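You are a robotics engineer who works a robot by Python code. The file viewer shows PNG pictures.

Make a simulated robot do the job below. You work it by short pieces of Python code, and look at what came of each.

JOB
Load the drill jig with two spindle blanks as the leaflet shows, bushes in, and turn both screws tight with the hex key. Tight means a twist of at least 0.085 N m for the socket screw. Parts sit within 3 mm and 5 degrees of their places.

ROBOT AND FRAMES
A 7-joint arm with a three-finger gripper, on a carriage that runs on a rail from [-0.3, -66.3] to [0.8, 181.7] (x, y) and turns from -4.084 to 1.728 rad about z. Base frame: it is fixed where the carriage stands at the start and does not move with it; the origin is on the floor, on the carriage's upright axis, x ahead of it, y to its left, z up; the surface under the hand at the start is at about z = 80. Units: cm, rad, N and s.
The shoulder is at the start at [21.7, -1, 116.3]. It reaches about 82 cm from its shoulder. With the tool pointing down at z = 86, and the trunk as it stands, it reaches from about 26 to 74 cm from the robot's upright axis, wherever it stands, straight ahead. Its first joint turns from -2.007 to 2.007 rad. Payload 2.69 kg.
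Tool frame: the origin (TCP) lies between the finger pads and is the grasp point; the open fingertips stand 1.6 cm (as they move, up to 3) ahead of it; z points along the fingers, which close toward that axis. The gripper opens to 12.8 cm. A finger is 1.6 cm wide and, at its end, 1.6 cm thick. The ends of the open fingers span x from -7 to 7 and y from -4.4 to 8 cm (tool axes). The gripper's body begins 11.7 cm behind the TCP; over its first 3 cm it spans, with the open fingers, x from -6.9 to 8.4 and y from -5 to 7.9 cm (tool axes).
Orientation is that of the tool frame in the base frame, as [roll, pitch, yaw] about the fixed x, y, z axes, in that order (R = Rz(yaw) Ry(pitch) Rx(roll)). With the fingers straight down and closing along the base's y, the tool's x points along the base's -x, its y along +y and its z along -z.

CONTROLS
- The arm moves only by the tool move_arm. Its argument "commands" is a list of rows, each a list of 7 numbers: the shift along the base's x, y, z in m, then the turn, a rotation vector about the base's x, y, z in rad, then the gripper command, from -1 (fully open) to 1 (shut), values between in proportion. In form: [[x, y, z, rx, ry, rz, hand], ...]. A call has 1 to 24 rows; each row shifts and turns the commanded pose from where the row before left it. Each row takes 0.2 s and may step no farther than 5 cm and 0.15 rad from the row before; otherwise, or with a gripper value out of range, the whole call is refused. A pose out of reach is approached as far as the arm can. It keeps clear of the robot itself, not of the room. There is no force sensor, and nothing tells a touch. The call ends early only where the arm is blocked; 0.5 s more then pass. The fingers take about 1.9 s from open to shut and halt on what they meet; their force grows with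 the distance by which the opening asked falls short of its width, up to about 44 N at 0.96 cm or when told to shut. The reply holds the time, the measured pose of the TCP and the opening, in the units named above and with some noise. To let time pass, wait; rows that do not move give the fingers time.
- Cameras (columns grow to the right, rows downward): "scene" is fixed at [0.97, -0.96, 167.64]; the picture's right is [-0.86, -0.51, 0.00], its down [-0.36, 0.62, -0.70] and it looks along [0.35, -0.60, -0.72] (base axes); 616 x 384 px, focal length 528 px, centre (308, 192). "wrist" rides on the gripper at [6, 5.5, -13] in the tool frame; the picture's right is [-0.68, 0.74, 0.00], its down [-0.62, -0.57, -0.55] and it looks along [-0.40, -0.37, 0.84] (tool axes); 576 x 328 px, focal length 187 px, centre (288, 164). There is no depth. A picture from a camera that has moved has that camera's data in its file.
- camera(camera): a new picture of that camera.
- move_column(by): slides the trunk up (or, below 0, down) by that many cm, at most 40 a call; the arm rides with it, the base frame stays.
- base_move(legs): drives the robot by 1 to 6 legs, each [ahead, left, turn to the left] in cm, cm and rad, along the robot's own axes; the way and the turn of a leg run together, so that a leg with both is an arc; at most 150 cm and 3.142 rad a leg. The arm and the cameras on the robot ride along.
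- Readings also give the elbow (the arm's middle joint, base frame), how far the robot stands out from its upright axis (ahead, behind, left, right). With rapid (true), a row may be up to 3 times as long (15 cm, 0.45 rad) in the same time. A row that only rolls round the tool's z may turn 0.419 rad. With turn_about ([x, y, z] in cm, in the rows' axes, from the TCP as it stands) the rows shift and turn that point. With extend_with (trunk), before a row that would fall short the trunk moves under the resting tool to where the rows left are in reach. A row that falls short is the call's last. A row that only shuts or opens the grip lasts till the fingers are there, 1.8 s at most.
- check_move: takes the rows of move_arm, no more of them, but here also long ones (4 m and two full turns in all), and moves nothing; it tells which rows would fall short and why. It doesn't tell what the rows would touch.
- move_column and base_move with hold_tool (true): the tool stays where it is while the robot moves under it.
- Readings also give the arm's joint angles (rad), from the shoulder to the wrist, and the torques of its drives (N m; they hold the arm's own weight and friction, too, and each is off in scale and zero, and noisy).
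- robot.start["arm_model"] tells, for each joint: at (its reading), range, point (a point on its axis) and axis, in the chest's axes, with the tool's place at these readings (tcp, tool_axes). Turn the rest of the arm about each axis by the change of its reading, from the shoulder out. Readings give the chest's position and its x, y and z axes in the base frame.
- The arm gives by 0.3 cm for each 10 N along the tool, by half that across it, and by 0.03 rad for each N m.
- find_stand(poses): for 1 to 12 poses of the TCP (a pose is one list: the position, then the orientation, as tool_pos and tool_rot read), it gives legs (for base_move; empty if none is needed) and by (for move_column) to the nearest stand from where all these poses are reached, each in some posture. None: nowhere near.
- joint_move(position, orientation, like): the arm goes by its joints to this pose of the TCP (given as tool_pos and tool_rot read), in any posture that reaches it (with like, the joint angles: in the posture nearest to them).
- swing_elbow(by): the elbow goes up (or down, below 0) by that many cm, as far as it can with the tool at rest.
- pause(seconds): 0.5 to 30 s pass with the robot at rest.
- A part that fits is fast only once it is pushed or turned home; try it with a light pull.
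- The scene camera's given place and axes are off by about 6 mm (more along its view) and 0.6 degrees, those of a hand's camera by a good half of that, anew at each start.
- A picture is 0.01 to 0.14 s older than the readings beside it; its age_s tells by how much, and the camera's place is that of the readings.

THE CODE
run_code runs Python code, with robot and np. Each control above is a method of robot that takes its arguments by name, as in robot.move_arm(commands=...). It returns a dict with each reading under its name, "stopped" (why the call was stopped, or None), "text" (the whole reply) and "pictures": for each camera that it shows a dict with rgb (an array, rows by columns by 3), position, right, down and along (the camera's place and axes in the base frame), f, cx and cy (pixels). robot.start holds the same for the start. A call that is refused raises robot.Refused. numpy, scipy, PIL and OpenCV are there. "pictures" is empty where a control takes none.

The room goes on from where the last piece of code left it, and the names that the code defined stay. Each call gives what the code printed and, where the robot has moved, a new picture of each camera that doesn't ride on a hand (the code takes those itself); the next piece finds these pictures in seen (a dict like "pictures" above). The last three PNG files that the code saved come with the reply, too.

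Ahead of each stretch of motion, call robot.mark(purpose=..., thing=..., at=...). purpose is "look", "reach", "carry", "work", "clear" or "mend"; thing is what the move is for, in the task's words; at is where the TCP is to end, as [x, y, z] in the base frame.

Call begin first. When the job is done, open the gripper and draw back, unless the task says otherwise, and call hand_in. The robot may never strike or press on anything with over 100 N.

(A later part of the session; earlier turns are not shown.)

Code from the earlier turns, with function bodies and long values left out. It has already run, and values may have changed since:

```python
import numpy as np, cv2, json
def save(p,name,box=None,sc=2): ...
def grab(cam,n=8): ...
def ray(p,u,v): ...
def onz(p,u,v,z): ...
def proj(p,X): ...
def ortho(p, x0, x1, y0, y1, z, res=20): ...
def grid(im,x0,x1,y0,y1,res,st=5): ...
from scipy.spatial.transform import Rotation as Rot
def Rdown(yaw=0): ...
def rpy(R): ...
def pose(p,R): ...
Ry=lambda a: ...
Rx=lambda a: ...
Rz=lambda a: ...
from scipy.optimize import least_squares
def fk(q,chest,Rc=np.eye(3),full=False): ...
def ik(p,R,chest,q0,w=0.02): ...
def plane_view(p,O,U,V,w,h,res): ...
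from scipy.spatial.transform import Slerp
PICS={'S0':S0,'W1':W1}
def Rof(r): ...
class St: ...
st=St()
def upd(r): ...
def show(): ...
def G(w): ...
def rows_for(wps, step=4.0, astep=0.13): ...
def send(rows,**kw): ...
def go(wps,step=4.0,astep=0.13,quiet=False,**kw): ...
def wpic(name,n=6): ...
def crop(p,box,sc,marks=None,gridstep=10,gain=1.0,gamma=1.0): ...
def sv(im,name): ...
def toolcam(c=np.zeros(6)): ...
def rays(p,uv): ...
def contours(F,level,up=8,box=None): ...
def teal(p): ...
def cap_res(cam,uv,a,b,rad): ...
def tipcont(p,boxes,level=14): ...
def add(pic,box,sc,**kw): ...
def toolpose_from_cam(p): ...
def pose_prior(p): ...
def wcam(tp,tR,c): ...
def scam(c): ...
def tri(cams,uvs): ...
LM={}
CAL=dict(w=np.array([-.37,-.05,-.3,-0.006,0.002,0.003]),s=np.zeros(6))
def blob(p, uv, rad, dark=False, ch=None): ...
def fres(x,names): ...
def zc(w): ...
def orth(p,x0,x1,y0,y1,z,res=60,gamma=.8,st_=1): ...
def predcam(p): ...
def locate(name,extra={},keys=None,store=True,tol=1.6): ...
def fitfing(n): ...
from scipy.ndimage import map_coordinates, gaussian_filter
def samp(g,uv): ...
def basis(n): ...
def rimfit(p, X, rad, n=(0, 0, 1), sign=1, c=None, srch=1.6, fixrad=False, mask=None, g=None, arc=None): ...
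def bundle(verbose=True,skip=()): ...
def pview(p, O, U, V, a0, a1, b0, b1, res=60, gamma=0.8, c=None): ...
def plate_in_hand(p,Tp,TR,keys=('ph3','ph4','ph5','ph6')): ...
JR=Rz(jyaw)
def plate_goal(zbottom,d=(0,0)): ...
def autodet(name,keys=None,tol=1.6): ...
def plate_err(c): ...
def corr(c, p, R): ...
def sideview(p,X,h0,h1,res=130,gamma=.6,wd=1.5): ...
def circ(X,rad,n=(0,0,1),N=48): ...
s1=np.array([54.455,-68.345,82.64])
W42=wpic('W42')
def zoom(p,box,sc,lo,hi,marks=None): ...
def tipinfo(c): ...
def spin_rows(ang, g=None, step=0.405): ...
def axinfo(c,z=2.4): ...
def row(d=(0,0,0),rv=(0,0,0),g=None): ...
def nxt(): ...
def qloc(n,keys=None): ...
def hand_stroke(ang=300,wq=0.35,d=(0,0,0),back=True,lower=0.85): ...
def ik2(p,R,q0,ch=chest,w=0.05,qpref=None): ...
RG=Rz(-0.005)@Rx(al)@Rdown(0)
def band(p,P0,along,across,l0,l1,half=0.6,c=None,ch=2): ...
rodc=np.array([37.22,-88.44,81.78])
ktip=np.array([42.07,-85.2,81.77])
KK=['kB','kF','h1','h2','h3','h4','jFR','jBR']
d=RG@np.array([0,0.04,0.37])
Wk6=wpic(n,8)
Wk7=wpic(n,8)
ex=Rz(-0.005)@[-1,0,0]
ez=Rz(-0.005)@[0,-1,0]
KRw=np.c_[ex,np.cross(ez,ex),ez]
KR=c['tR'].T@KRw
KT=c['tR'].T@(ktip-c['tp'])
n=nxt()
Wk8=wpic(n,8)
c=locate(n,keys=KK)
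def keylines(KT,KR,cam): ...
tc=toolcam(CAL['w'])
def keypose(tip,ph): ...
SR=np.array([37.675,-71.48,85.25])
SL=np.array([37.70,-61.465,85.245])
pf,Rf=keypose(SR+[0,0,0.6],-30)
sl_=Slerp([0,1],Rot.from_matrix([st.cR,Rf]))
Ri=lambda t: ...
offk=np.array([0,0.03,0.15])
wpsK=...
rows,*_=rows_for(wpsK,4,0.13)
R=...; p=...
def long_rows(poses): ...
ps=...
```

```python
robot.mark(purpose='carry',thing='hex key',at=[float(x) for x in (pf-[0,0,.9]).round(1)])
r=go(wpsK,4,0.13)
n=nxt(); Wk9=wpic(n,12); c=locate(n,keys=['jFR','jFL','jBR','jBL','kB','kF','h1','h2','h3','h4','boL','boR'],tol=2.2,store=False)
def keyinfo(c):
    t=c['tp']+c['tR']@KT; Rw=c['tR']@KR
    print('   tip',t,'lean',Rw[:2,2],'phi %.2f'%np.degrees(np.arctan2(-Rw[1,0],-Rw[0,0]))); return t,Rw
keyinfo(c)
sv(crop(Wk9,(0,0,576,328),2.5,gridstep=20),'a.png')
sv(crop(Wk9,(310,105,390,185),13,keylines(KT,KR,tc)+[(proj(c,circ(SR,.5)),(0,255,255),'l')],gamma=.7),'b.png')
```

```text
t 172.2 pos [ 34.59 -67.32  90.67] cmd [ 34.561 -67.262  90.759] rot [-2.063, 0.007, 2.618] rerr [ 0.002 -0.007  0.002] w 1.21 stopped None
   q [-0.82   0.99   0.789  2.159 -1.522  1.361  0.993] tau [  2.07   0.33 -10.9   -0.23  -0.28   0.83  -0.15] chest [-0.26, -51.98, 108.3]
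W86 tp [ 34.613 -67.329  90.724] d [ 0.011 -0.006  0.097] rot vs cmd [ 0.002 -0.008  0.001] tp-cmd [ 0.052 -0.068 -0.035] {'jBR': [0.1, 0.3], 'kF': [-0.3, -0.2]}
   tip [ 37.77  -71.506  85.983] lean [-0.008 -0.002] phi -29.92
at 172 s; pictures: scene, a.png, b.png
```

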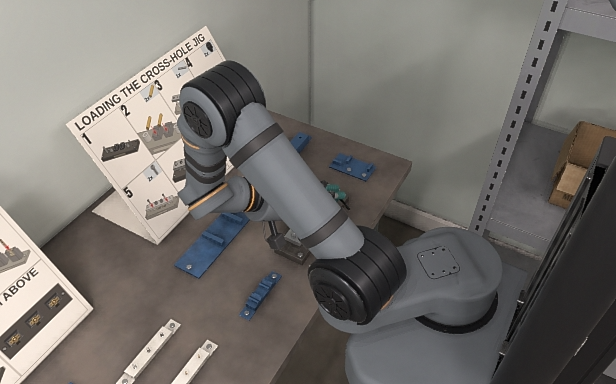

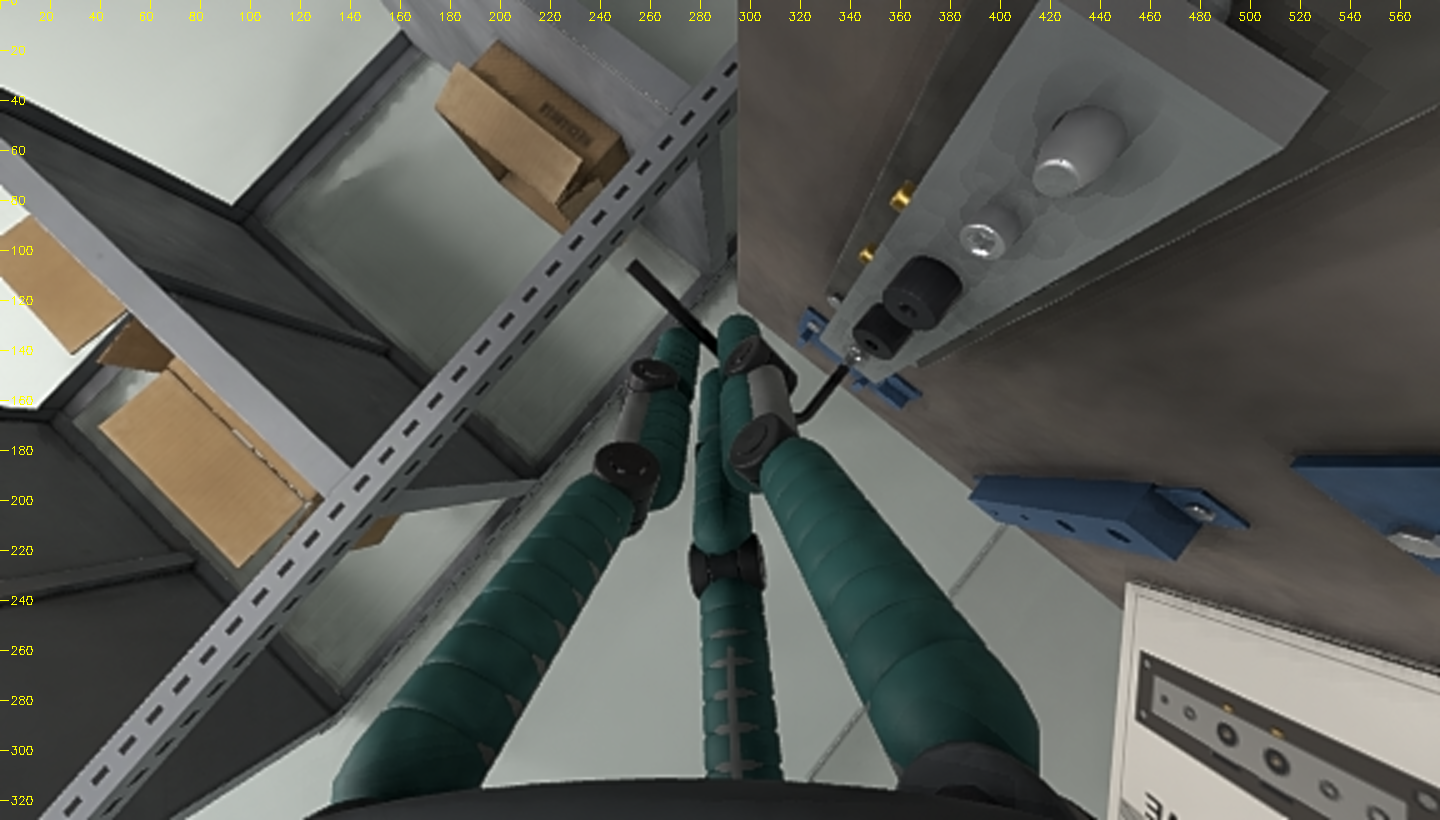

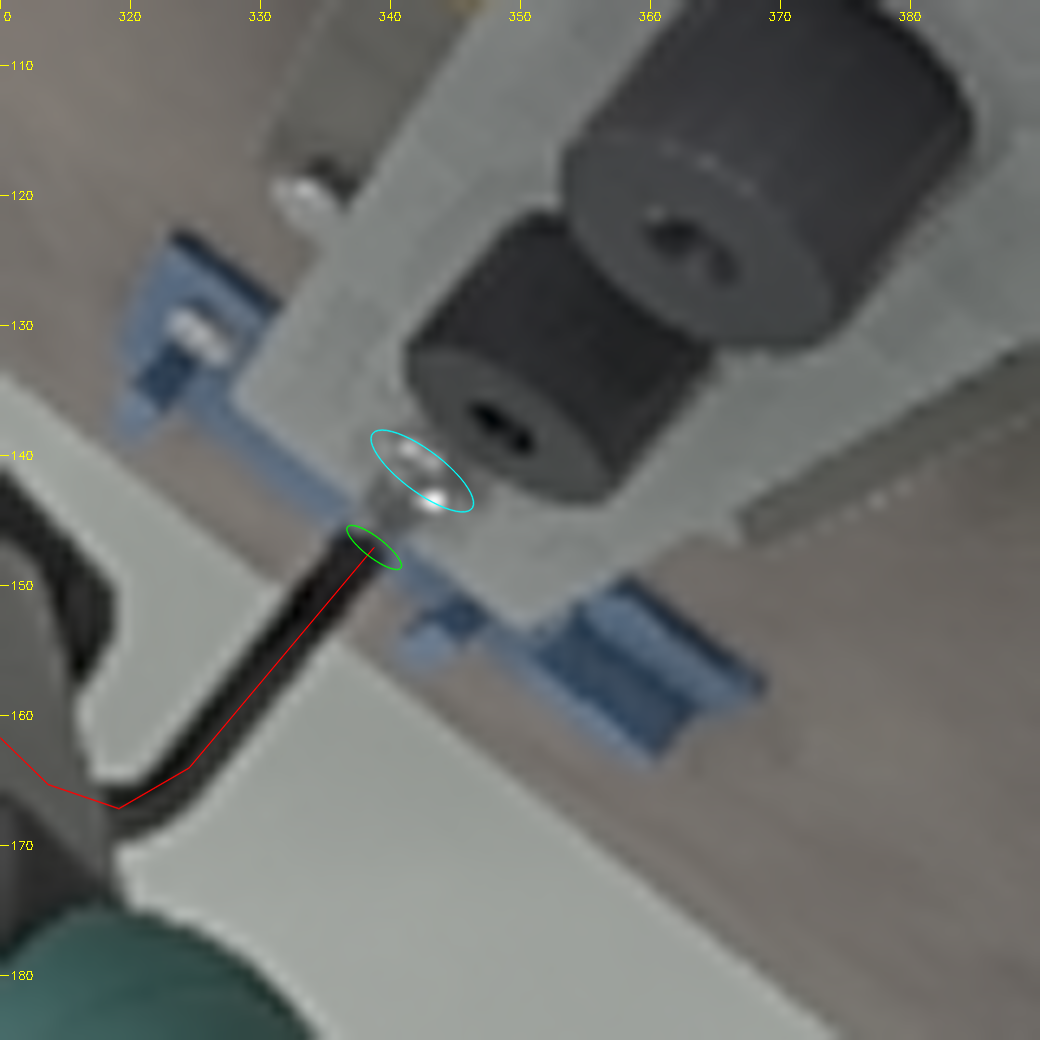

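```python
JX=JR[:,0];JY=JR[:,1]   # along the jig (+y), across (-x)
JC=np.array([37.68,-66.50,0])
def jp(s,t,z): return JC+JX*s+JY*t+np.array([0,0,z])
def seg(a,b,n): return np.array(a)+np.linspace(0,1,n)[:,None]*(np.array(b)-np.array(a))
def model_curves(m):
    zt=m['zt'];hw=m['hw'];hl=m['hl']
    C={}
    C['pF']=seg(jp(-hl,hw,zt),jp(hl,hw,zt),40);C['pB']=seg(jp(-hl,-hw,zt),jp(hl,-hw,zt),40)
    C['pL']=seg(jp(hl,-hw,zt),jp(hl,hw,zt),12);C['pR']=seg(jp(-hl,-hw,zt),jp(-hl,hw,zt),12)
    for k in('boL','boR'):
        C[k]=circ(LM[k],m['rb'],N=36); C[k+'i']=circ(LM[k],.275,N=16)
    return C
MOD=dict(zt=84.565,hw=1.805,hl=8.82,rb=0.86)
c=Wk9['cam']
mk=[(proj(c,v),(255,0,0),'l') for v in model_curves(MOD).values()]+[(proj(c,circ(SL,.5)),(0,255,255),'l'),(proj(c,circ(np.r_[SL[:2],84.565],.5)),(0,255,255),'l'),(proj(c,circ(jp(7.52,0,85.47),.3)),(0,255,0),'l'),(proj(c,circ(jp(7.52,0,84.565),.515)),(0,255,0),'l')]
sv(crop(Wk9,(320,10,520,165),7,mk,gamma=.7),'a.png')
sv(zoom(Wk9,(372,70,422,115),22,50,200),'b.png')
```

```text
at 172 s; pictures: a.png, b.png
```

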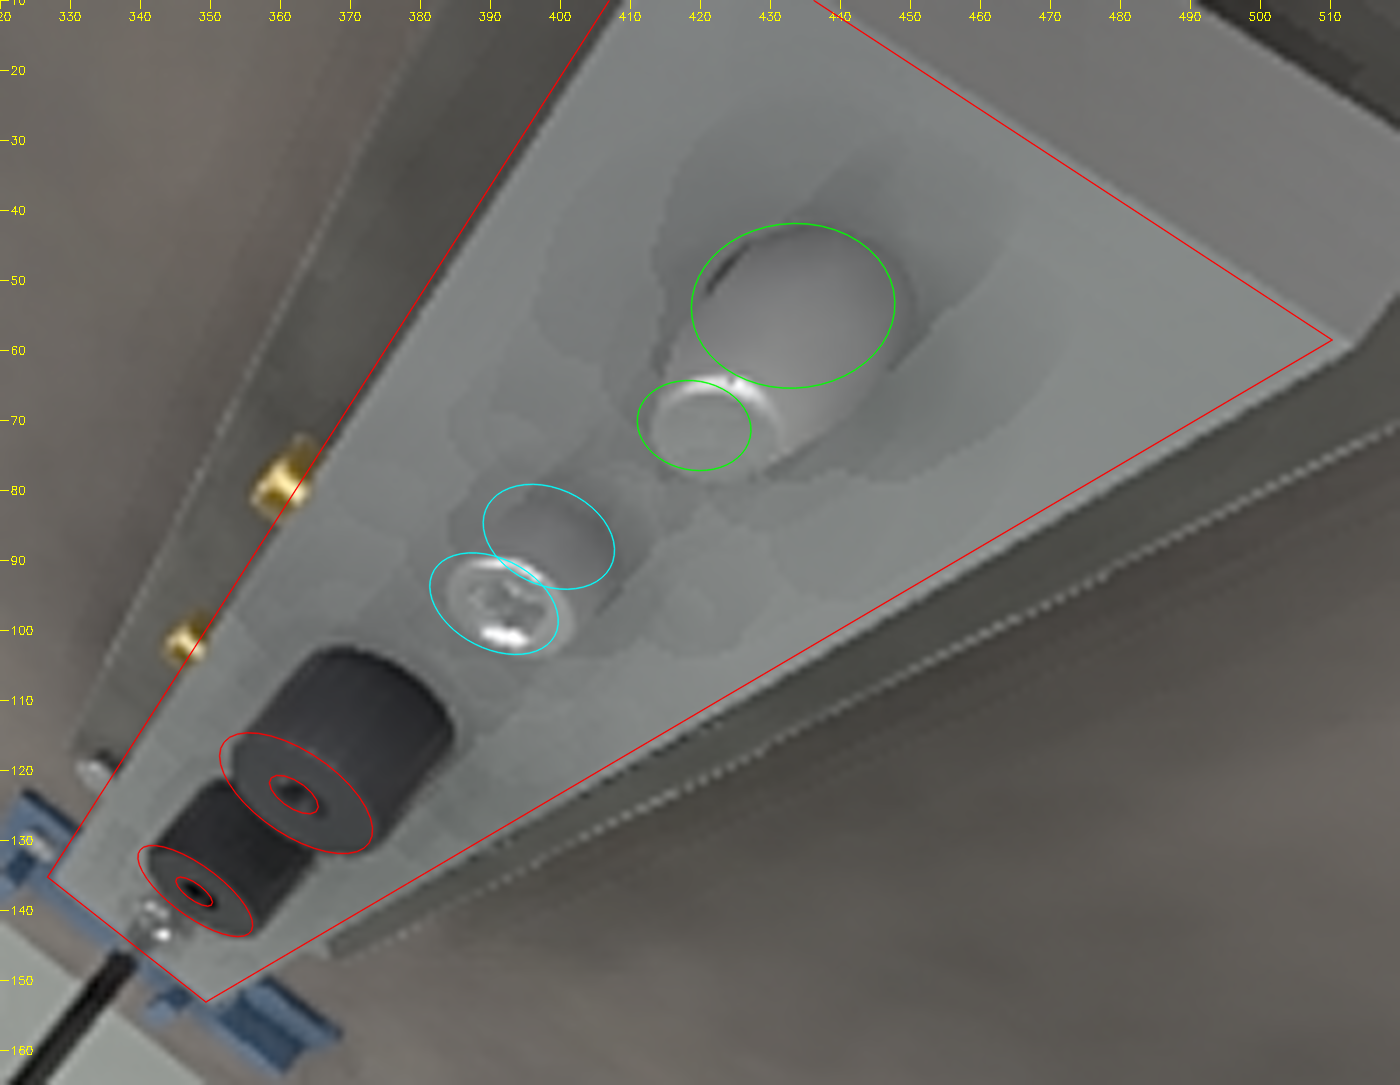

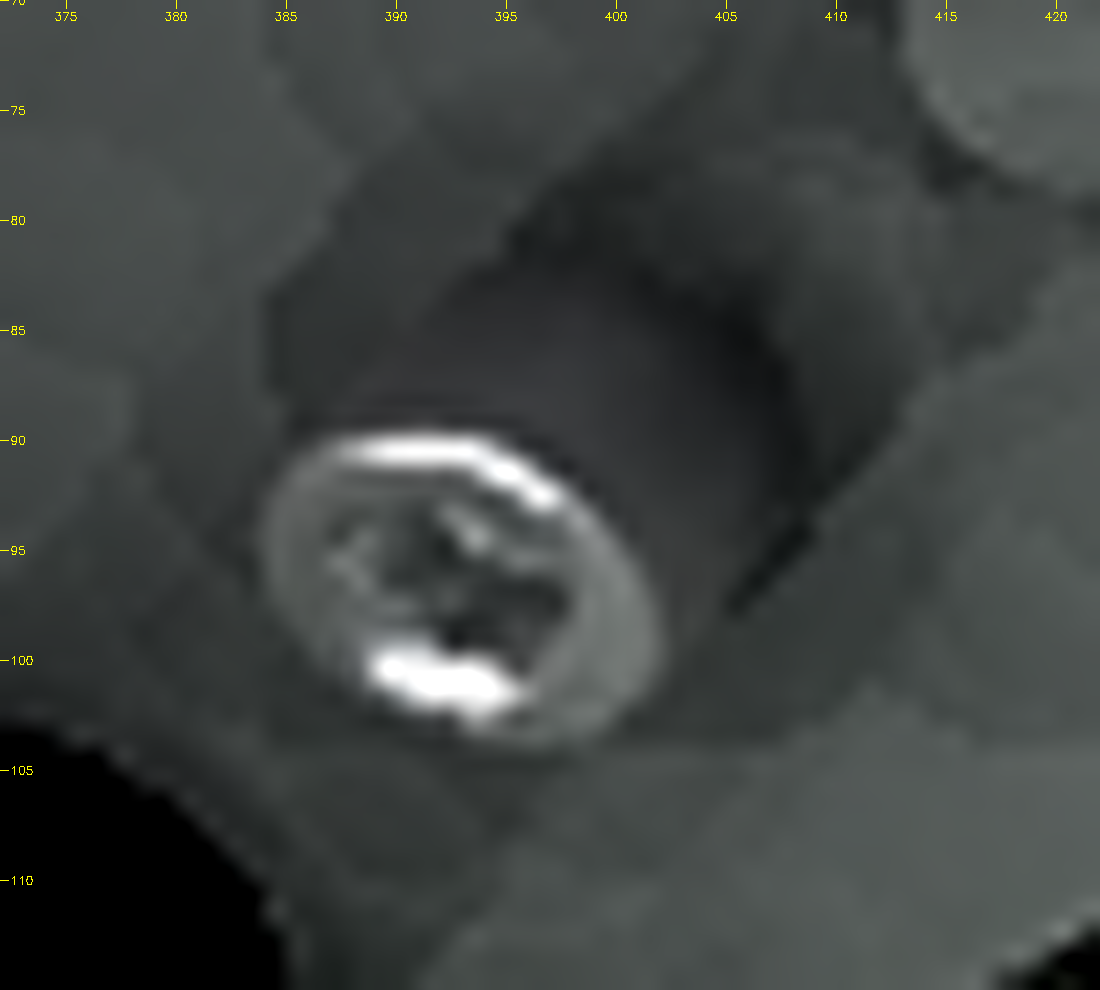

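```python
def ray_hits_cyl(C,P,cen,rad,z0,z1):
    # does the segment C->P (short of P) pass through the upright cylinder?
    d=P-C; o=C[:2]-np.array(cen[:2]); a=(d[:,:2]**2).sum(1); b=2*d[:,:2]@o; cc=o@o-rad**2
    disc=b*b-4*a*cc; s=np.sqrt(np.maximum(disc,0)); t0=(-b-s)/(2*a);t1=(-b+s)/(2*a)
    ta=(z1-C[2])/d[:,2];tb=(z0-C[2])/d[:,2]
    lo=np.maximum(t0,ta);hi=np.minimum(np.minimum(t1,tb),0.985)
    return (disc>0)&(lo<hi)
def edge_model(c):
    C=c['position'];zt=MOD['zt'];hw=MOD['hw'];hl=MOD['hl'];E=[]  # (points, outward step, sign: +1 brighter outside, name)
    E.append((seg(jp(-hl+.2,hw,zt),jp(hl-.2,hw,zt),50),np.tile(JY,(50,1)),-1,'pF'));E.append((seg(jp(-hl+.2,-hw,zt),jp(hl-.2,-hw,zt),50),np.tile(-JY,(50,1)),-1,'pB'))
    E.append((seg(jp(hl,-hw+.2,zt),jp(hl,hw-.2,zt),16),np.tile(JX,(16,1)),-1,'pL'));E.append((seg(jp(-hl,-hw+.2,zt),jp(-hl,hw-.2,zt),16),np.tile(-JX,(16,1)),-1,'pR'))
    for k in('boL','boR'):
        X=LM[k];t=np.linspace(0,2*np.pi,40,endpoint=False);N=np.c_[np.cos(t),np.sin(t),0*t];v=C-X;v[2]=0;v/=np.linalg.norm(v);dt=N@v
        E.append(((X+MOD['rb']*N)[dt<-.2],N[dt<-.2],1,k+'far'));E.append(((X+MOD['rb']*N)[dt>.4],N[dt>.4],-1,k+'near'))
        B=np.r_[X[:2],zt];E.append(((B+MOD['rb']*N)[dt>.3],N[dt>.3],1,k+'foot'))
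    return E
def edgefit(name,verbose=True,use_lm=True,its=(3.5,2,1.3,1.3)):
    p=PICS[name];g=p['rgbf'].mean(2);T=cv2.dilate((teal(p)>8).astype(np.uint8),np.ones((5,5)))
    tp0,tR0=pose_prior(p);x=np.zeros(6)
    def mk(x):
        tp=tp0+x[:3];tR=Rot.from_rotvec(x[3:]).as_matrix()@tR0; c=wcam(tp,tR,CAL['w']);c['tp']=tp;c['tR']=tR;return c
    for R in its:
        c=mk(x);P=[];Nn=[];Q=[];nm=[]
        for pts,out,sg,k in edge_model(c):
            ok=((pts-c['position'])@c['along']>3)
            for cen,rad,z0,z1,kk in((LM['boL'],.95,84.5,85.8,'boL'),(LM['boR'],.95,84.5,85.8,'boR'),(SL,.58,84.5,85.3,'s'),(SR,.58,84.5,85.3,'s'),(jp(7.52,0,0),.55,84.5,85.55,'d'),(jp(-7.52,0,0),.35,84.5,85.55,'d')):
                if not k.startswith(kk): ok&=~ray_hits_cyl(c['position'],pts,cen,rad,z0,z1)
            pts=pts[ok];out=out[ok]
            if not len(pts): continue
            uv=proj(c,pts);tg=proj(c,pts+0.01*np.cross(out,[0,0,1.]))-uv;n=np.c_[-tg[:,1],tg[:,0]];n/=np.linalg.norm(n,axis=1)[:,None]
            n*=np.sign(((proj(c,pts+0.01*out)-uv)*n).sum(1))[:,None]
            ts=np.linspace(-R,R,41);S=uv[:,None]+ts[None,:,None]*n[:,None]
            ok=(S[...,0].min(1)>1)&(S[...,0].max(1)<575)&(S[...,1].min(1)>1)&(S[...,1].max(1)<327)
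            if not ok.any(): continue
            ok&=~map_coordinates(T,[S[...,1]-.5,S[...,0]-.5],order=0,mode='nearest').any(1)
            d=np.gradient(samp(g,S),ts,axis=1)*sg;i=d.argmax(1);ok&=(i>0)&(i<40)&(d.max(1)>5)
            P+=list(pts[ok]);Nn+=list(n[ok]);Q+=list((uv+ts[i][:,None]*n)[ok]);nm+=[k]*int(ok.sum())
        P=np.array(P);Nn=np.array(Nn);Q=np.array(Q)
        def f(x): return np.r_[x[:3]/0.07,x[3:]/0.0012,((proj(mk(x),P)-Q)*Nn).sum(1)/0.5]
        s=least_squares(f,x,loss='cauchy',f_scale=1.0,x_scale=[.06]*3+[.001]*3);x=s.x
    c=mk(x);p['cam']=c;e=((proj(c,P)-Q)*Nn).sum(1);nm=np.array(nm)
    if verbose: print(name,'tp',c['tp'],'d',x[:3],np.round(x[3:]*1000,1),'tp-cmd',c['tp']-p['cp'],{k:(int((nm==k).sum()),round(float(np.median(e[nm==k])),2)) for k in sorted(set(nm.tolist()))})
    return c
for n_ in('W67','W41','W78','W51'):
    old=PICS[n_]['cam']; c=edgefit(n_); print('   vs landmarks',c['tp']-old['tp']); PICS[n_]['cam']=old
c=edgefit('W86'); keyinfo(c)
def jigmarks(c): return [(proj(c,v),(255,0,0),'l') for v in model_curves(MOD).values()]+[(proj(c,circ(S_,.5)),(0,255,255),'l') for S_ in(SL,SR)]+[(proj(c,circ(jp(7.52,0,85.47),.3)),(0,255,0),'l')]
sv(crop(Wk9,(320,10,520,165),7,jigmarks(c),gamma=.7),'a.png')
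```

```text
W67 tp [ 37.683 -71.507  89.877] d [-0.045 -0.002 -0.095] [ 0.1  0.1 -0.1] tp-cmd [ 0.023 -0.032 -0.233] {'boLfar': (5, 0.4), 'boLfoot': (16, 0.19), 'boLnear': (14, 0.03), 'boRfar': (3, -0.13), 'boRfoot': (2, 0.26), 'boRnear': (9, -0.65), 'pB': (7, -0.13), 'pF': (49, 0.0), 'pL': (7, 0.07), 'pR': (16, 0.0)}
   vs landmarks [-0.014 -0.02   0.019]
W41 tp [ 54.493 -68.425  87.191] d [-0.052 -0.084  0.052] [-1.3 -0.   0.1] tp-cmd [ 0.038 -0.092 -0.109] {'boLfar': (18, 0.64), 'boLfoot': (16, 0.2), 'boLnear': (14, 0.0), 'pB': (30, -0.06), 'pF': (18, -0.09), 'pL': (11, -0.12)}
   vs landmarks [ 0.026 -0.031  0.032]
W78 tp [ 37.728 -71.524  87.944] d [ 0.019 -0.109 -0.069] [ 0.2  0.  -0.6] tp-cmd [ 0.058 -0.069 -0.126] {'boRfar': (4, -0.75), 'boRfoot': (2, -0.81), 'pB': (6, -0.07), 'pF': (40, 0.0), 'pL': (5, 0.06), 'pR': (16, 0.01)}
   vs landmarks [ 0.007 -0.046 -0.006]
W51 tp [ 37.722 -61.45   87.886] d [-0.027 -0.005  0.064] [0.1 0.2 0.1] tp-cmd [ 0.005 -0.055 -0.164] {'boLfar': (17, 0.46), 'boLfoot': (16, 0.09), 'boLnear': (15, 0.25), 'boRfar': (18, 0.2), 'boRfoot': (16, 0.19), 'boRnear': (13, 0.44), 'pB': (27, -0.34), 'pF': (30, -0.06)}
   vs landmarks [ 0.017 -0.02   0.046]
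W86 tp [ 34.531 -67.374  90.704] d [-0.07  -0.051  0.077] [-0.5  0.2 -1.3] tp-cmd [-0.029 -0.112 -0.055] {'boLfar': (8, 0.42), 'boLfoot': (16, 0.33), 'boLnear': (14, -0.46), 'boRfar': (17, 0.26), 'boRfoot': (2, 0.23), 'boRnear': (15, -0.06), 'pB': (49, -0.06), 'pF': (46, -0.07), 'pL': (15, -0.01), 'pR': (13, -0.07)}
   tip [ 37.683 -71.555  85.964] lean [-0.008 -0.001] phi -29.98
at 172 s; pictures: a.png
```

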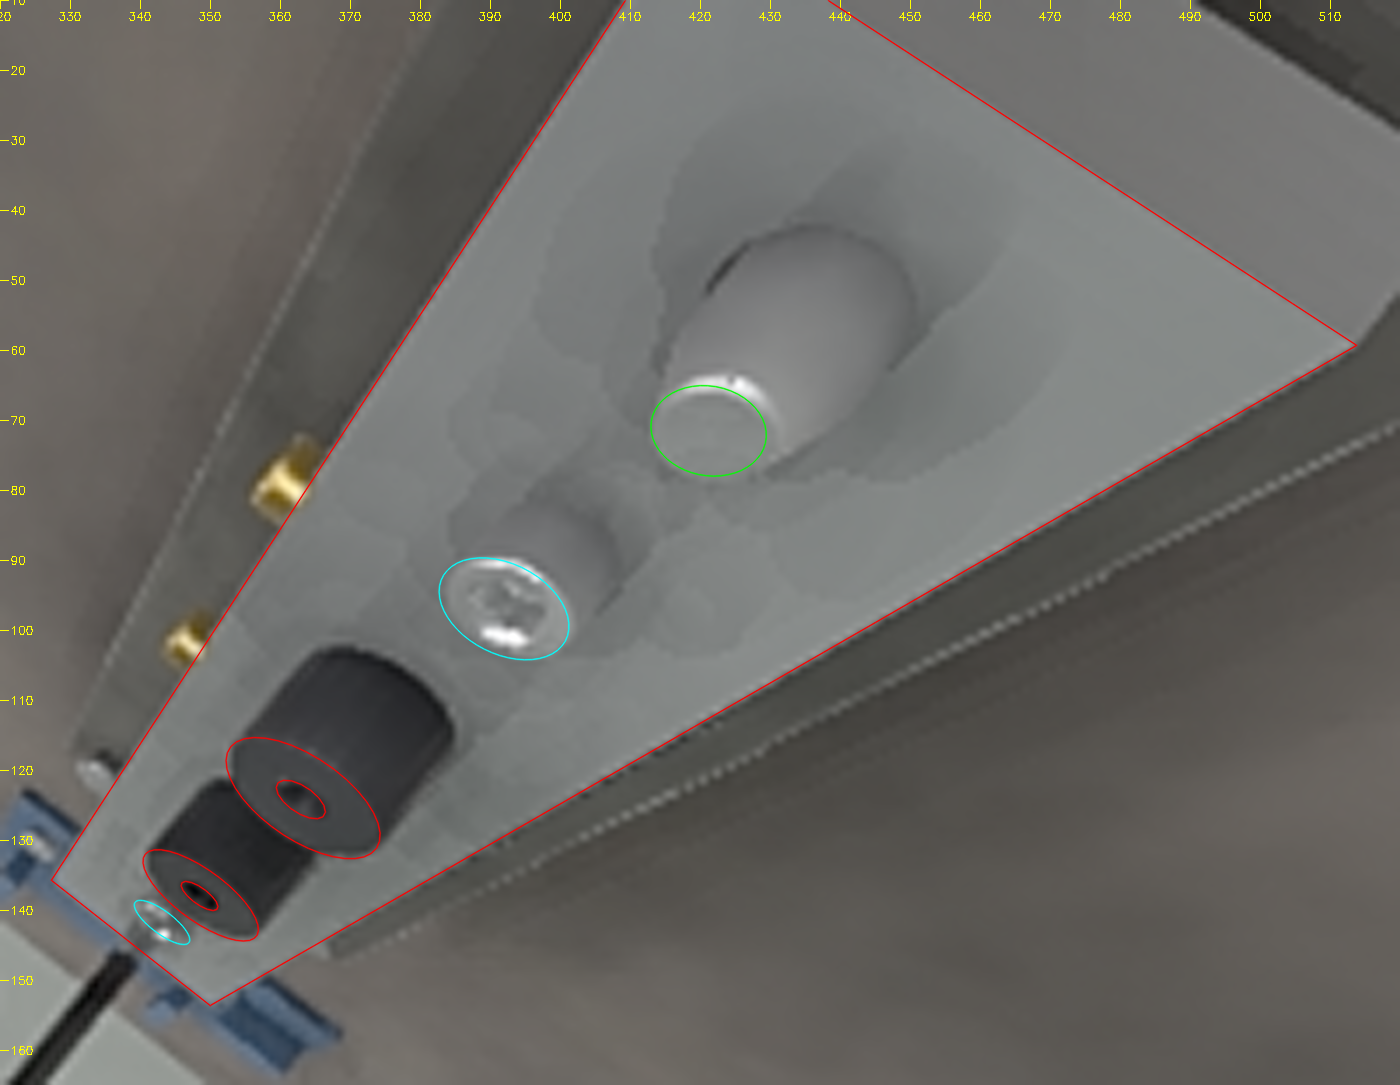

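```python
MOD['rb']=0.835
c=edgefit('W86'); keyinfo(c)
f=rimfit(Wk9,SL,.48,sign=-1); print(f)
def headview(p,S,res=400,lo=60,hi=200):
    q=dict(p);q['rgbf']=np.clip((p['rgbf']-lo)/(hi-lo),0,1)*255
    return pview(q,S,[0,-1,0],[1,0,0],-.7,.7,-.7,.7,res,1.0)
sv(np.hstack([headview(Wk9,SL),headview(W42,s1,lo=20,hi=150)]),'a.png')
tcam=toolcam(CAL['w'])
print('short arm lateral',[band(Wk9,KT,KR[:,2],KR[:,0],a,b,c=tcam,ch=None,half=.6) for a,b in((1.2,1.6),(1.7,2.1),(0.15,0.5))])
print('long arm',[band(Wk9,KT+KR[:,2]*3.26,KR[:,0],KR[:,2],a,b,c=tcam,ch=None,half=.6) for a,b in((7.5,8),(8.3,8.9))])
sv(zoom(Wk9,(325,130,355,160),30,20,170,keylines(KT,KR,tcam)+[(proj(c,circ(SR+[0,-.03,0],.5)),(0,255,255),'l')]),'b.png')
```

```text
W86 tp [ 34.529 -67.369  90.712] d [-0.073 -0.046  0.085] [-0.6  0.2 -1.4] tp-cmd [-0.032 -0.107 -0.047] {'boLfar': (10, 0.23), 'boLfoot': (16, 0.1), 'boLnear': (14, -0.59), 'boRfar': (16, 0.06), 'boRfoot': (2, 0.0), 'boRnear': (15, -0.13), 'pB': (49, -0.06), 'pF': (46, -0.09), 'pL': (15, 0.01), 'pR': (13, -0.07)}
   tip [ 37.681 -71.551  85.972] lean [-0.008 -0.001] phi -29.99
(array([ 37.725, -61.423,  85.245]), np.float64(0.48614770222273396), np.float64(0.18716992458773987), np.float64(0.8541666666666666))
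short arm lateral [(np.float64(0.04500000000000004), np.float64(0.53)), (np.float64(0.020000000000000046), np.float64(0.54)), (np.float64(0.06000000000000005), np.float64(0.5))]
long arm [(np.float64(0.025000000000000022), np.float64(0.53)), (np.float64(0.015000000000000041), np.float64(0.53))]
at 172 s; pictures: a.png, b.png
```

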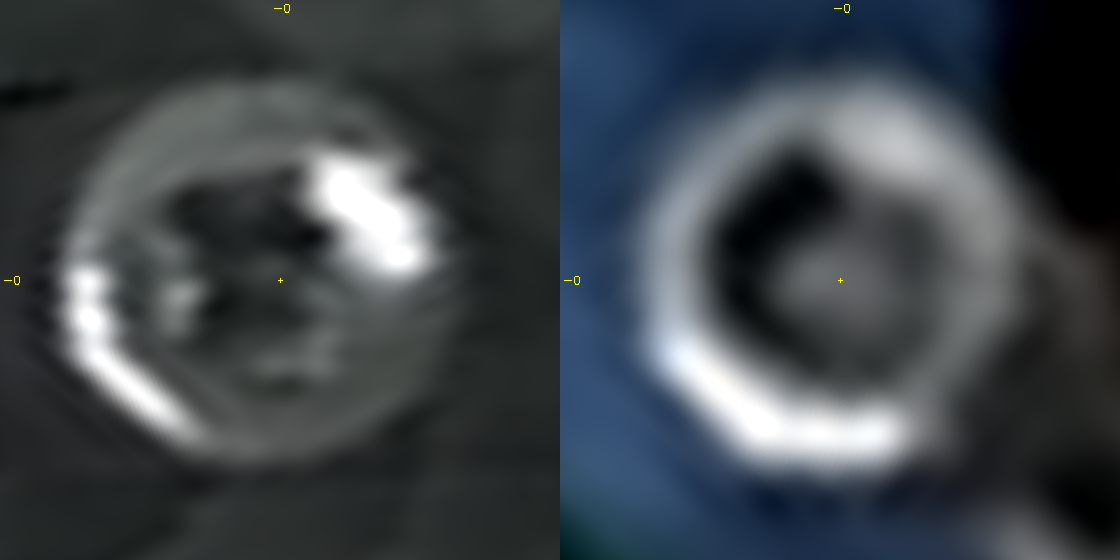

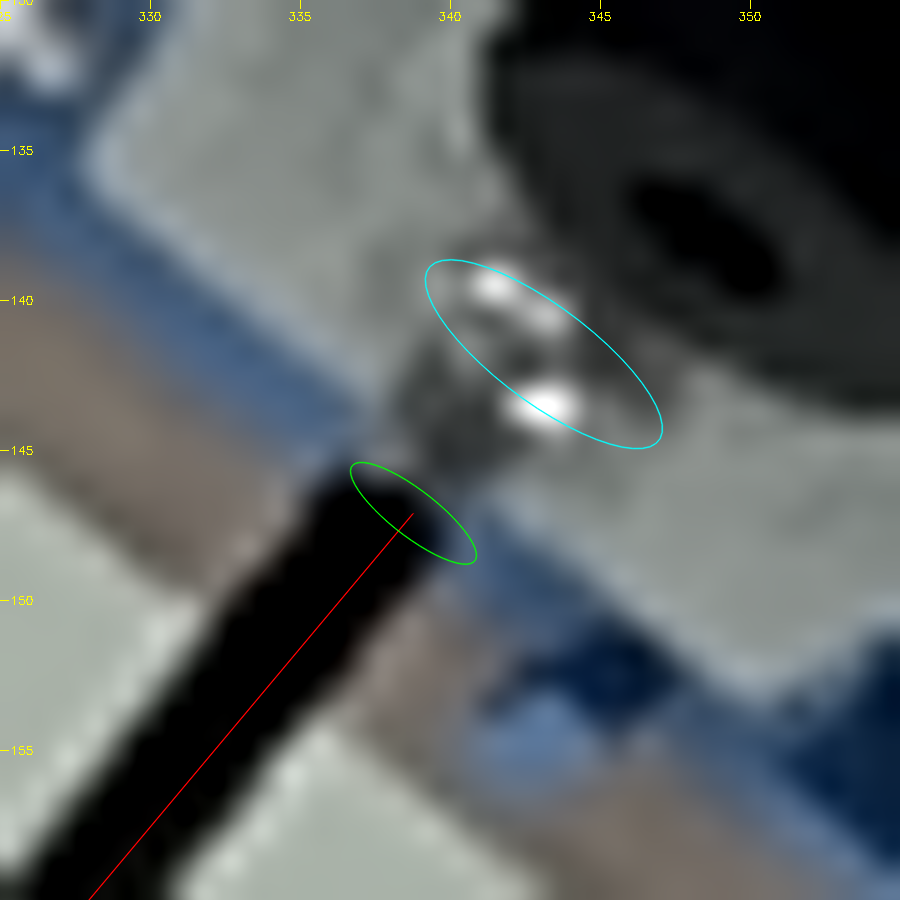

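```python
KT=KT+0.045*KR[:,0]
SR=np.array([37.662,-71.505,85.25]); SL=np.array([37.715,-61.485,85.235])
def key_to(tip,ph,c,n=1,ph0=None):
    # waypoints that bring the key's tip from its seen pose to (tip,ph), carrying the present offset along
    p,R=keypose(tip,ph); return st.cp+(p-c['tp']), R@c['tR'].T@st.cR
cp,cR=key_to(SR+[0,0,0.2],-10,Wk9['cam'])
t0=st.cp+st.cR@KT; t1=cp+cR@KT; sl_=Slerp([0,1],Rot.from_matrix([st.cR,cR]))
wps=[(t0+(t1-t0)*u-sl_(u).as_matrix()@KT,sl_(u).as_matrix(),None) for u in(0.3,0.6,0.85,1.0)]
rows,*_=rows_for(wps,4,0.13); print(robot.check_move(commands=rows)['text'])
r=go(wps)
def klook(S,box=(320,120,365,165),sc=20,name='b.png'):
    n=nxt(); p=wpic(n,10); c=edgefit(n,verbose=False); t=c['tp']+c['tR']@KT; Rw=c['tR']@KR
    ph=np.degrees(np.arctan2(-Rw[1,0],-Rw[0,0])); tcmd=st.cp+st.cR@KT
    lat=[band(p,KT,KR[:,2],KR[:,0],a,b,c=tcam,ch=None,half=.6)[0] for a,b in((1.0,1.4),(1.7,2.1))]+[band(p,KT+KR[:,2]*3.26,KR[:,0],KR[:,2],a,b,c=tcam,ch=None,half=.6)[0] for a,b in((7.6,8.8),)]
    print(n,'tip-S',t-S,'tip-cmd',t-tcmd,'lean',Rw[:2,2],'phi %.2f'%ph,'rot-cmd',np.round(Rot.from_matrix(c['tR']@st.cR.T).as_rotvec()*1000,1),'d',c['tp']-pose_prior(p)[0],'inhand',np.round(lat,2),'w',st.w,'\n    tau',st.tau,'q',st.q)
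    if name: sv(zoom(p,box,sc,10,180,keylines(KT,KR,tcam)+[(proj(c,circ(S,.5)),(0,255,255),'l')]),name)
    return p,c,t,ph
p,c,t,ph=klook(SR)
```

```text
every row is in reach
t 173.4 pos [ 33.45 -68.57  89.98] cmd [ 33.379 -68.535  90.256] rot [-2.055, -0.001, 2.969] rerr [ 0.001 -0.003  0.004] w 1.21 stopped None
   q [-0.997  1.215  0.733  2.468 -2.009  1.283  1.281] tau [  1.01   0.75 -10.28   0.31   0.03   1.11   0.08] chest [-0.29, -52.0, 107.57]
W87 tip-S [0.069 0.021 0.181] tip-cmd [ 0.07  -0.068 -0.048] lean [0.003 0.001] phi -9.86 rot-cmd [ 3.2 -3.9  2.7] d [-0.085  0.012  0.11 ] inhand [ 0.03 -0.01  0.03] w 1.21 
    tau [  1.01   0.75 -10.28   0.31   0.03   1.11   0.08] q [-0.997  1.215  0.733  2.468 -2.009  1.283  1.281]
at 173 s; pictures: scene, b.png
```

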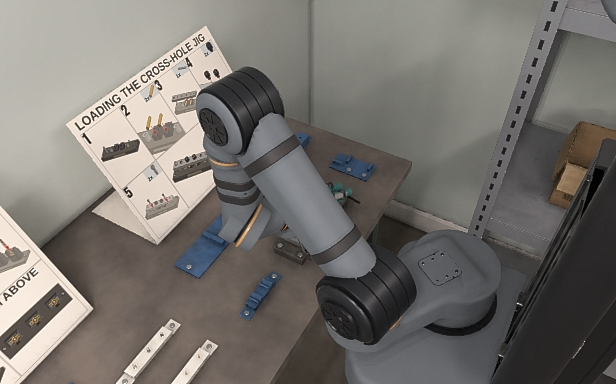

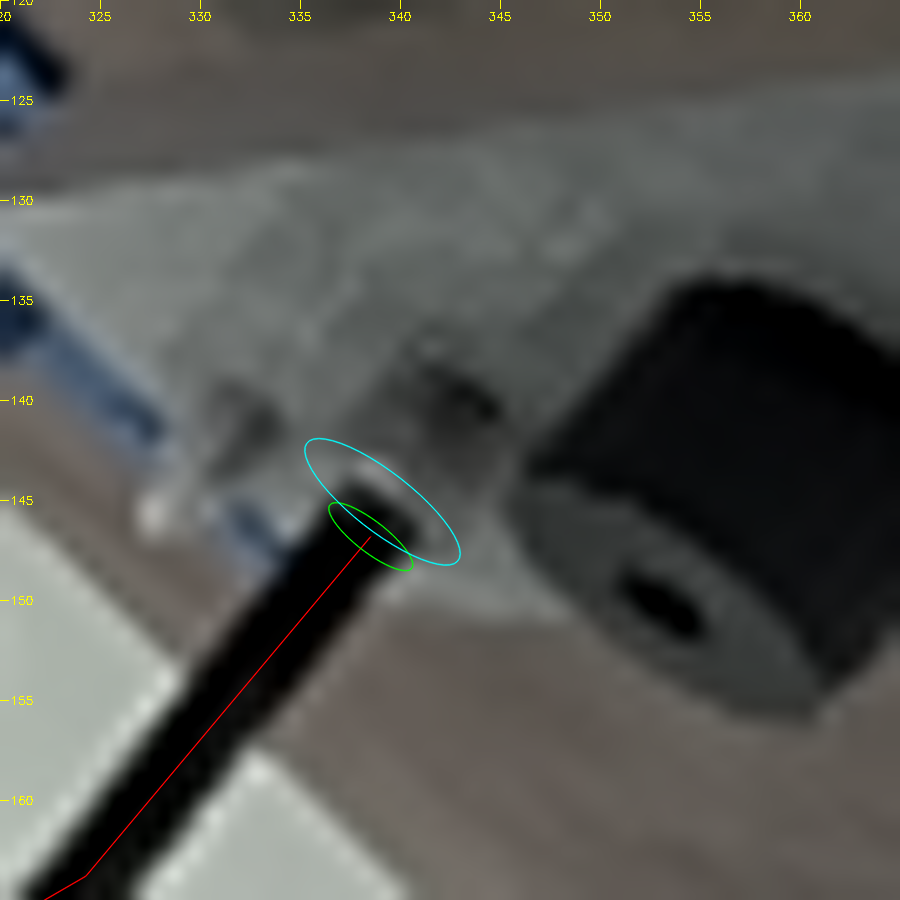

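```python
robot.mark(purpose='work',thing='second screw, with the hex key',at=[float(x) for x in keypose(SR-[0,0,.3],-210)[0].round(1)])
r=go([(st.cp+[-0.07,-0.02,-0.08],None,None,1),(st.cp+[-0.07,-0.02,-0.32],None,None,2)])
p,c,t,ph=klook(SR)
```

```text
t 174.3 pos [ 33.32 -68.59  89.96] cmd [ 33.309 -68.555  89.936] rot [-2.053, 0.005, 2.963] rerr [-0.002 -0.009 -0.002] w 1.21 stopped None
   q [-1.087  1.323  0.766  2.407 -2.011  1.288  1.253] tau [ 1.62 -0.63 -9.48  0.02 -0.15  0.3  -0.24] chest [-0.3, -52.03, 107.98]
W88 tip-S [-0.096 -0.032  0.071] tip-cmd [-0.024 -0.1    0.162] lean [-0.002  0.006] phi -10.10 rot-cmd [-2.2 -8.7 -1.5] d [-0.052 -0.138  0.091] inhand [-0.   -0.01  0.02] w 1.21 
    tau [ 1.62 -0.63 -9.48  0.02 -0.15  0.3  -0.24] q [-1.087  1.323  0.766  2.407 -2.011  1.288  1.253]
at 174 s; pictures: scene, b.png
```

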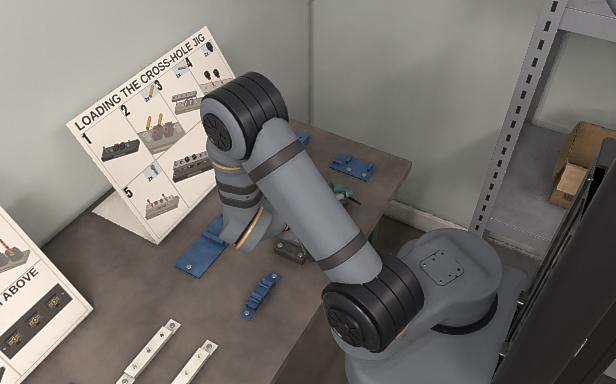

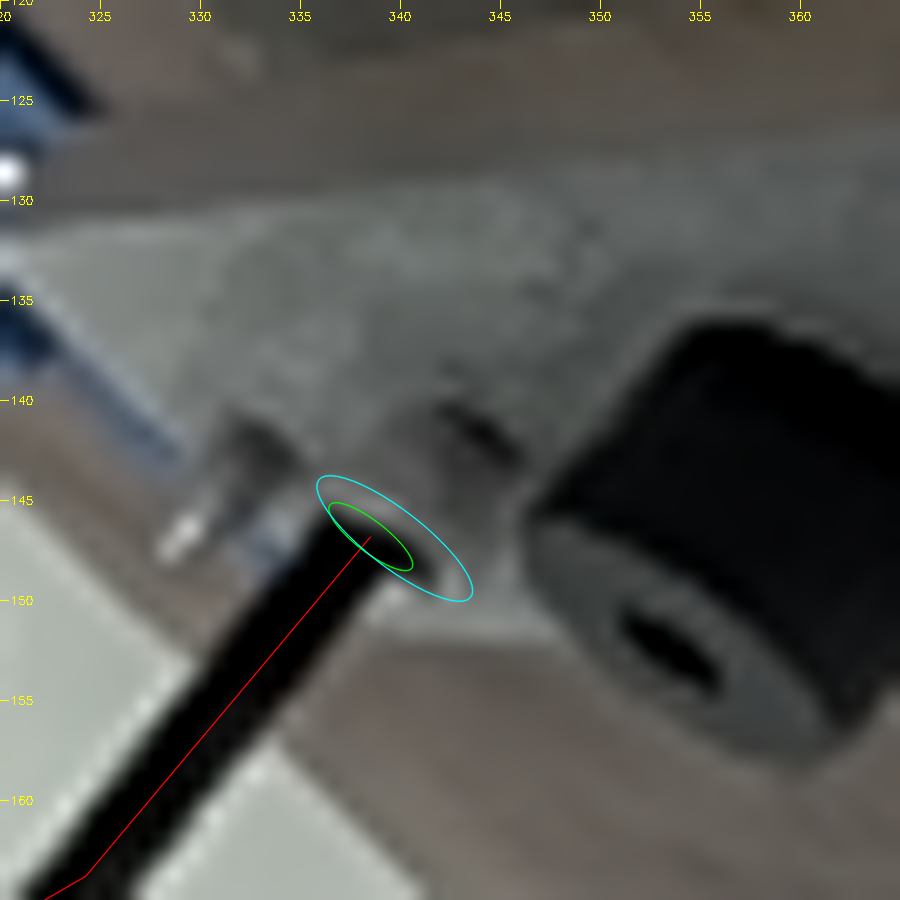

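```python
def kturn(dph,d=(0,0,0),stepdeg=4.0,pre=None):
    # turn about the upright through the key's tip by dph degrees (<0: clockwise), shifting the tip by d on the way
    n=max(1,int(np.ceil(abs(dph)/stepdeg))); t0=st.cp+st.cR@KT; wps=[]
    if pre is not None:
        t0=t0+np.array(pre); wps.append((t0-st.cR@KT,None,None,1))
    for i in range(1,n+1):
        R=Rz(np.radians(dph)*i/n)@st.cR; wps.append((t0+np.array(d)*i/n-R@KT,R,None))
    return go(wps,4,0.149,quiet=True)
r=kturn(-8,pre=(0.09,0.03,0.07),stepdeg=2)
p,c,t,ph=klook(SR)
```

```text
W89 tip-S [0.074 0.029 0.059] tip-cmd [ 0.056 -0.069  0.08 ] lean [-0.003  0.001] phi -17.98 rot-cmd [  1.4 -10.4   0.6] d [-0.023 -0.113  0.032] inhand [-0.   -0.01  0.01] w 1.21 
    tau [ 0.22 -0.26 -9.61  0.42 -0.18  0.5  -0.12] q [-1.049  1.255  0.791  2.26  -1.784  1.292  1.115]
at 176 s; pictures: scene, b.png
```

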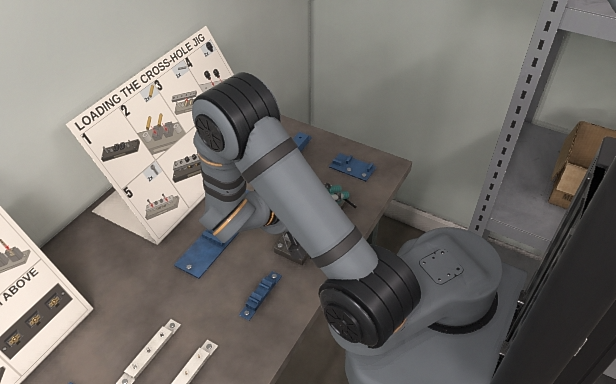

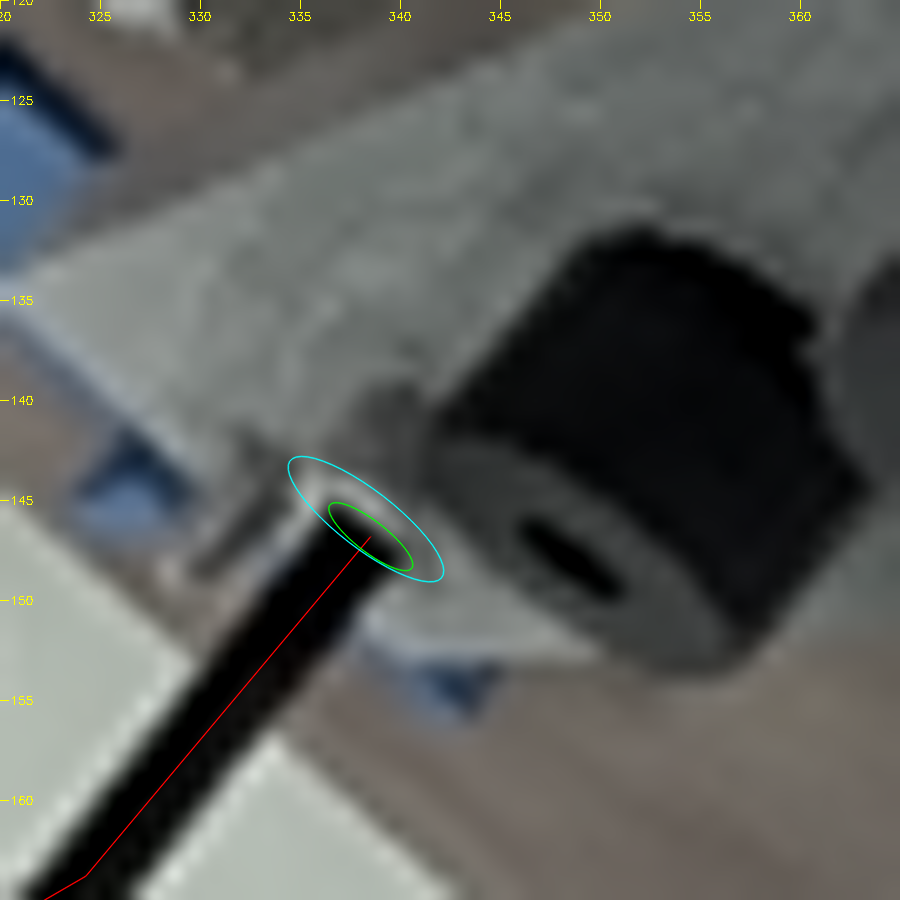

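```python
import inspect
print(st)
print(KT,KR,SR,SL)
r=klook(SR)
```

```text
<St object at 0x7fa93f240ad0>
[-4.741  3.248  4.054] [[ 1.    -0.002 -0.002]
 [-0.002 -0.468 -0.884]
 [ 0.001  0.884 -0.468]] [ 37.662 -71.505  85.25 ] [ 37.715 -61.485  85.235]
W90 tip-S [0.075 0.029 0.059] tip-cmd [ 0.056 -0.07   0.08 ] lean [-0.003  0.001] phi -17.98 rot-cmd [  1.4 -10.4   0.6] d [-0.023 -0.113  0.031] inhand [-0.   -0.02  0.01] w 1.21 
    tau [ 0.22 -0.26 -9.61  0.42 -0.18  0.5  -0.12] q [-1.049  1.255  0.791  2.26  -1.784  1.292  1.115]
at 176 s; pictures: b.png
```

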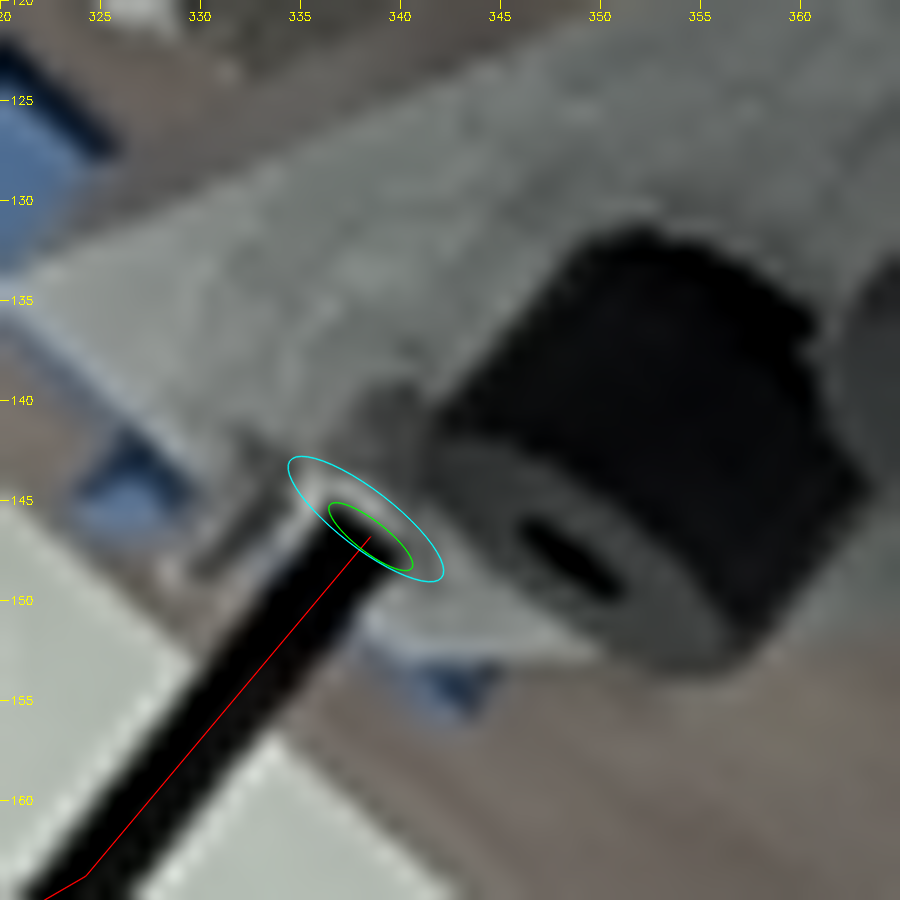

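```python
kturn(-22,d=(-0.03,0.0,0),stepdeg=2.5,pre=(-0.04,-0.02,0))
r=klook(SR)
```

```text
W91 tip-S [-0.08   0.039  0.046] tip-cmd [-0.029 -0.039  0.066] lean [0.008 0.001] phi -40.18 rot-cmd [-1.4  0.5 -2.9] d [ 0.014 -0.067  0.072] inhand [-0.01 -0.03  0.02] w 1.21 
    tau [  0.28   0.49 -11.43  -0.96  -0.46   0.35  -0.07] q [-0.826  1.025  0.887  1.909 -1.395  1.517  0.808]
at 178 s; pictures: scene, b.png
```

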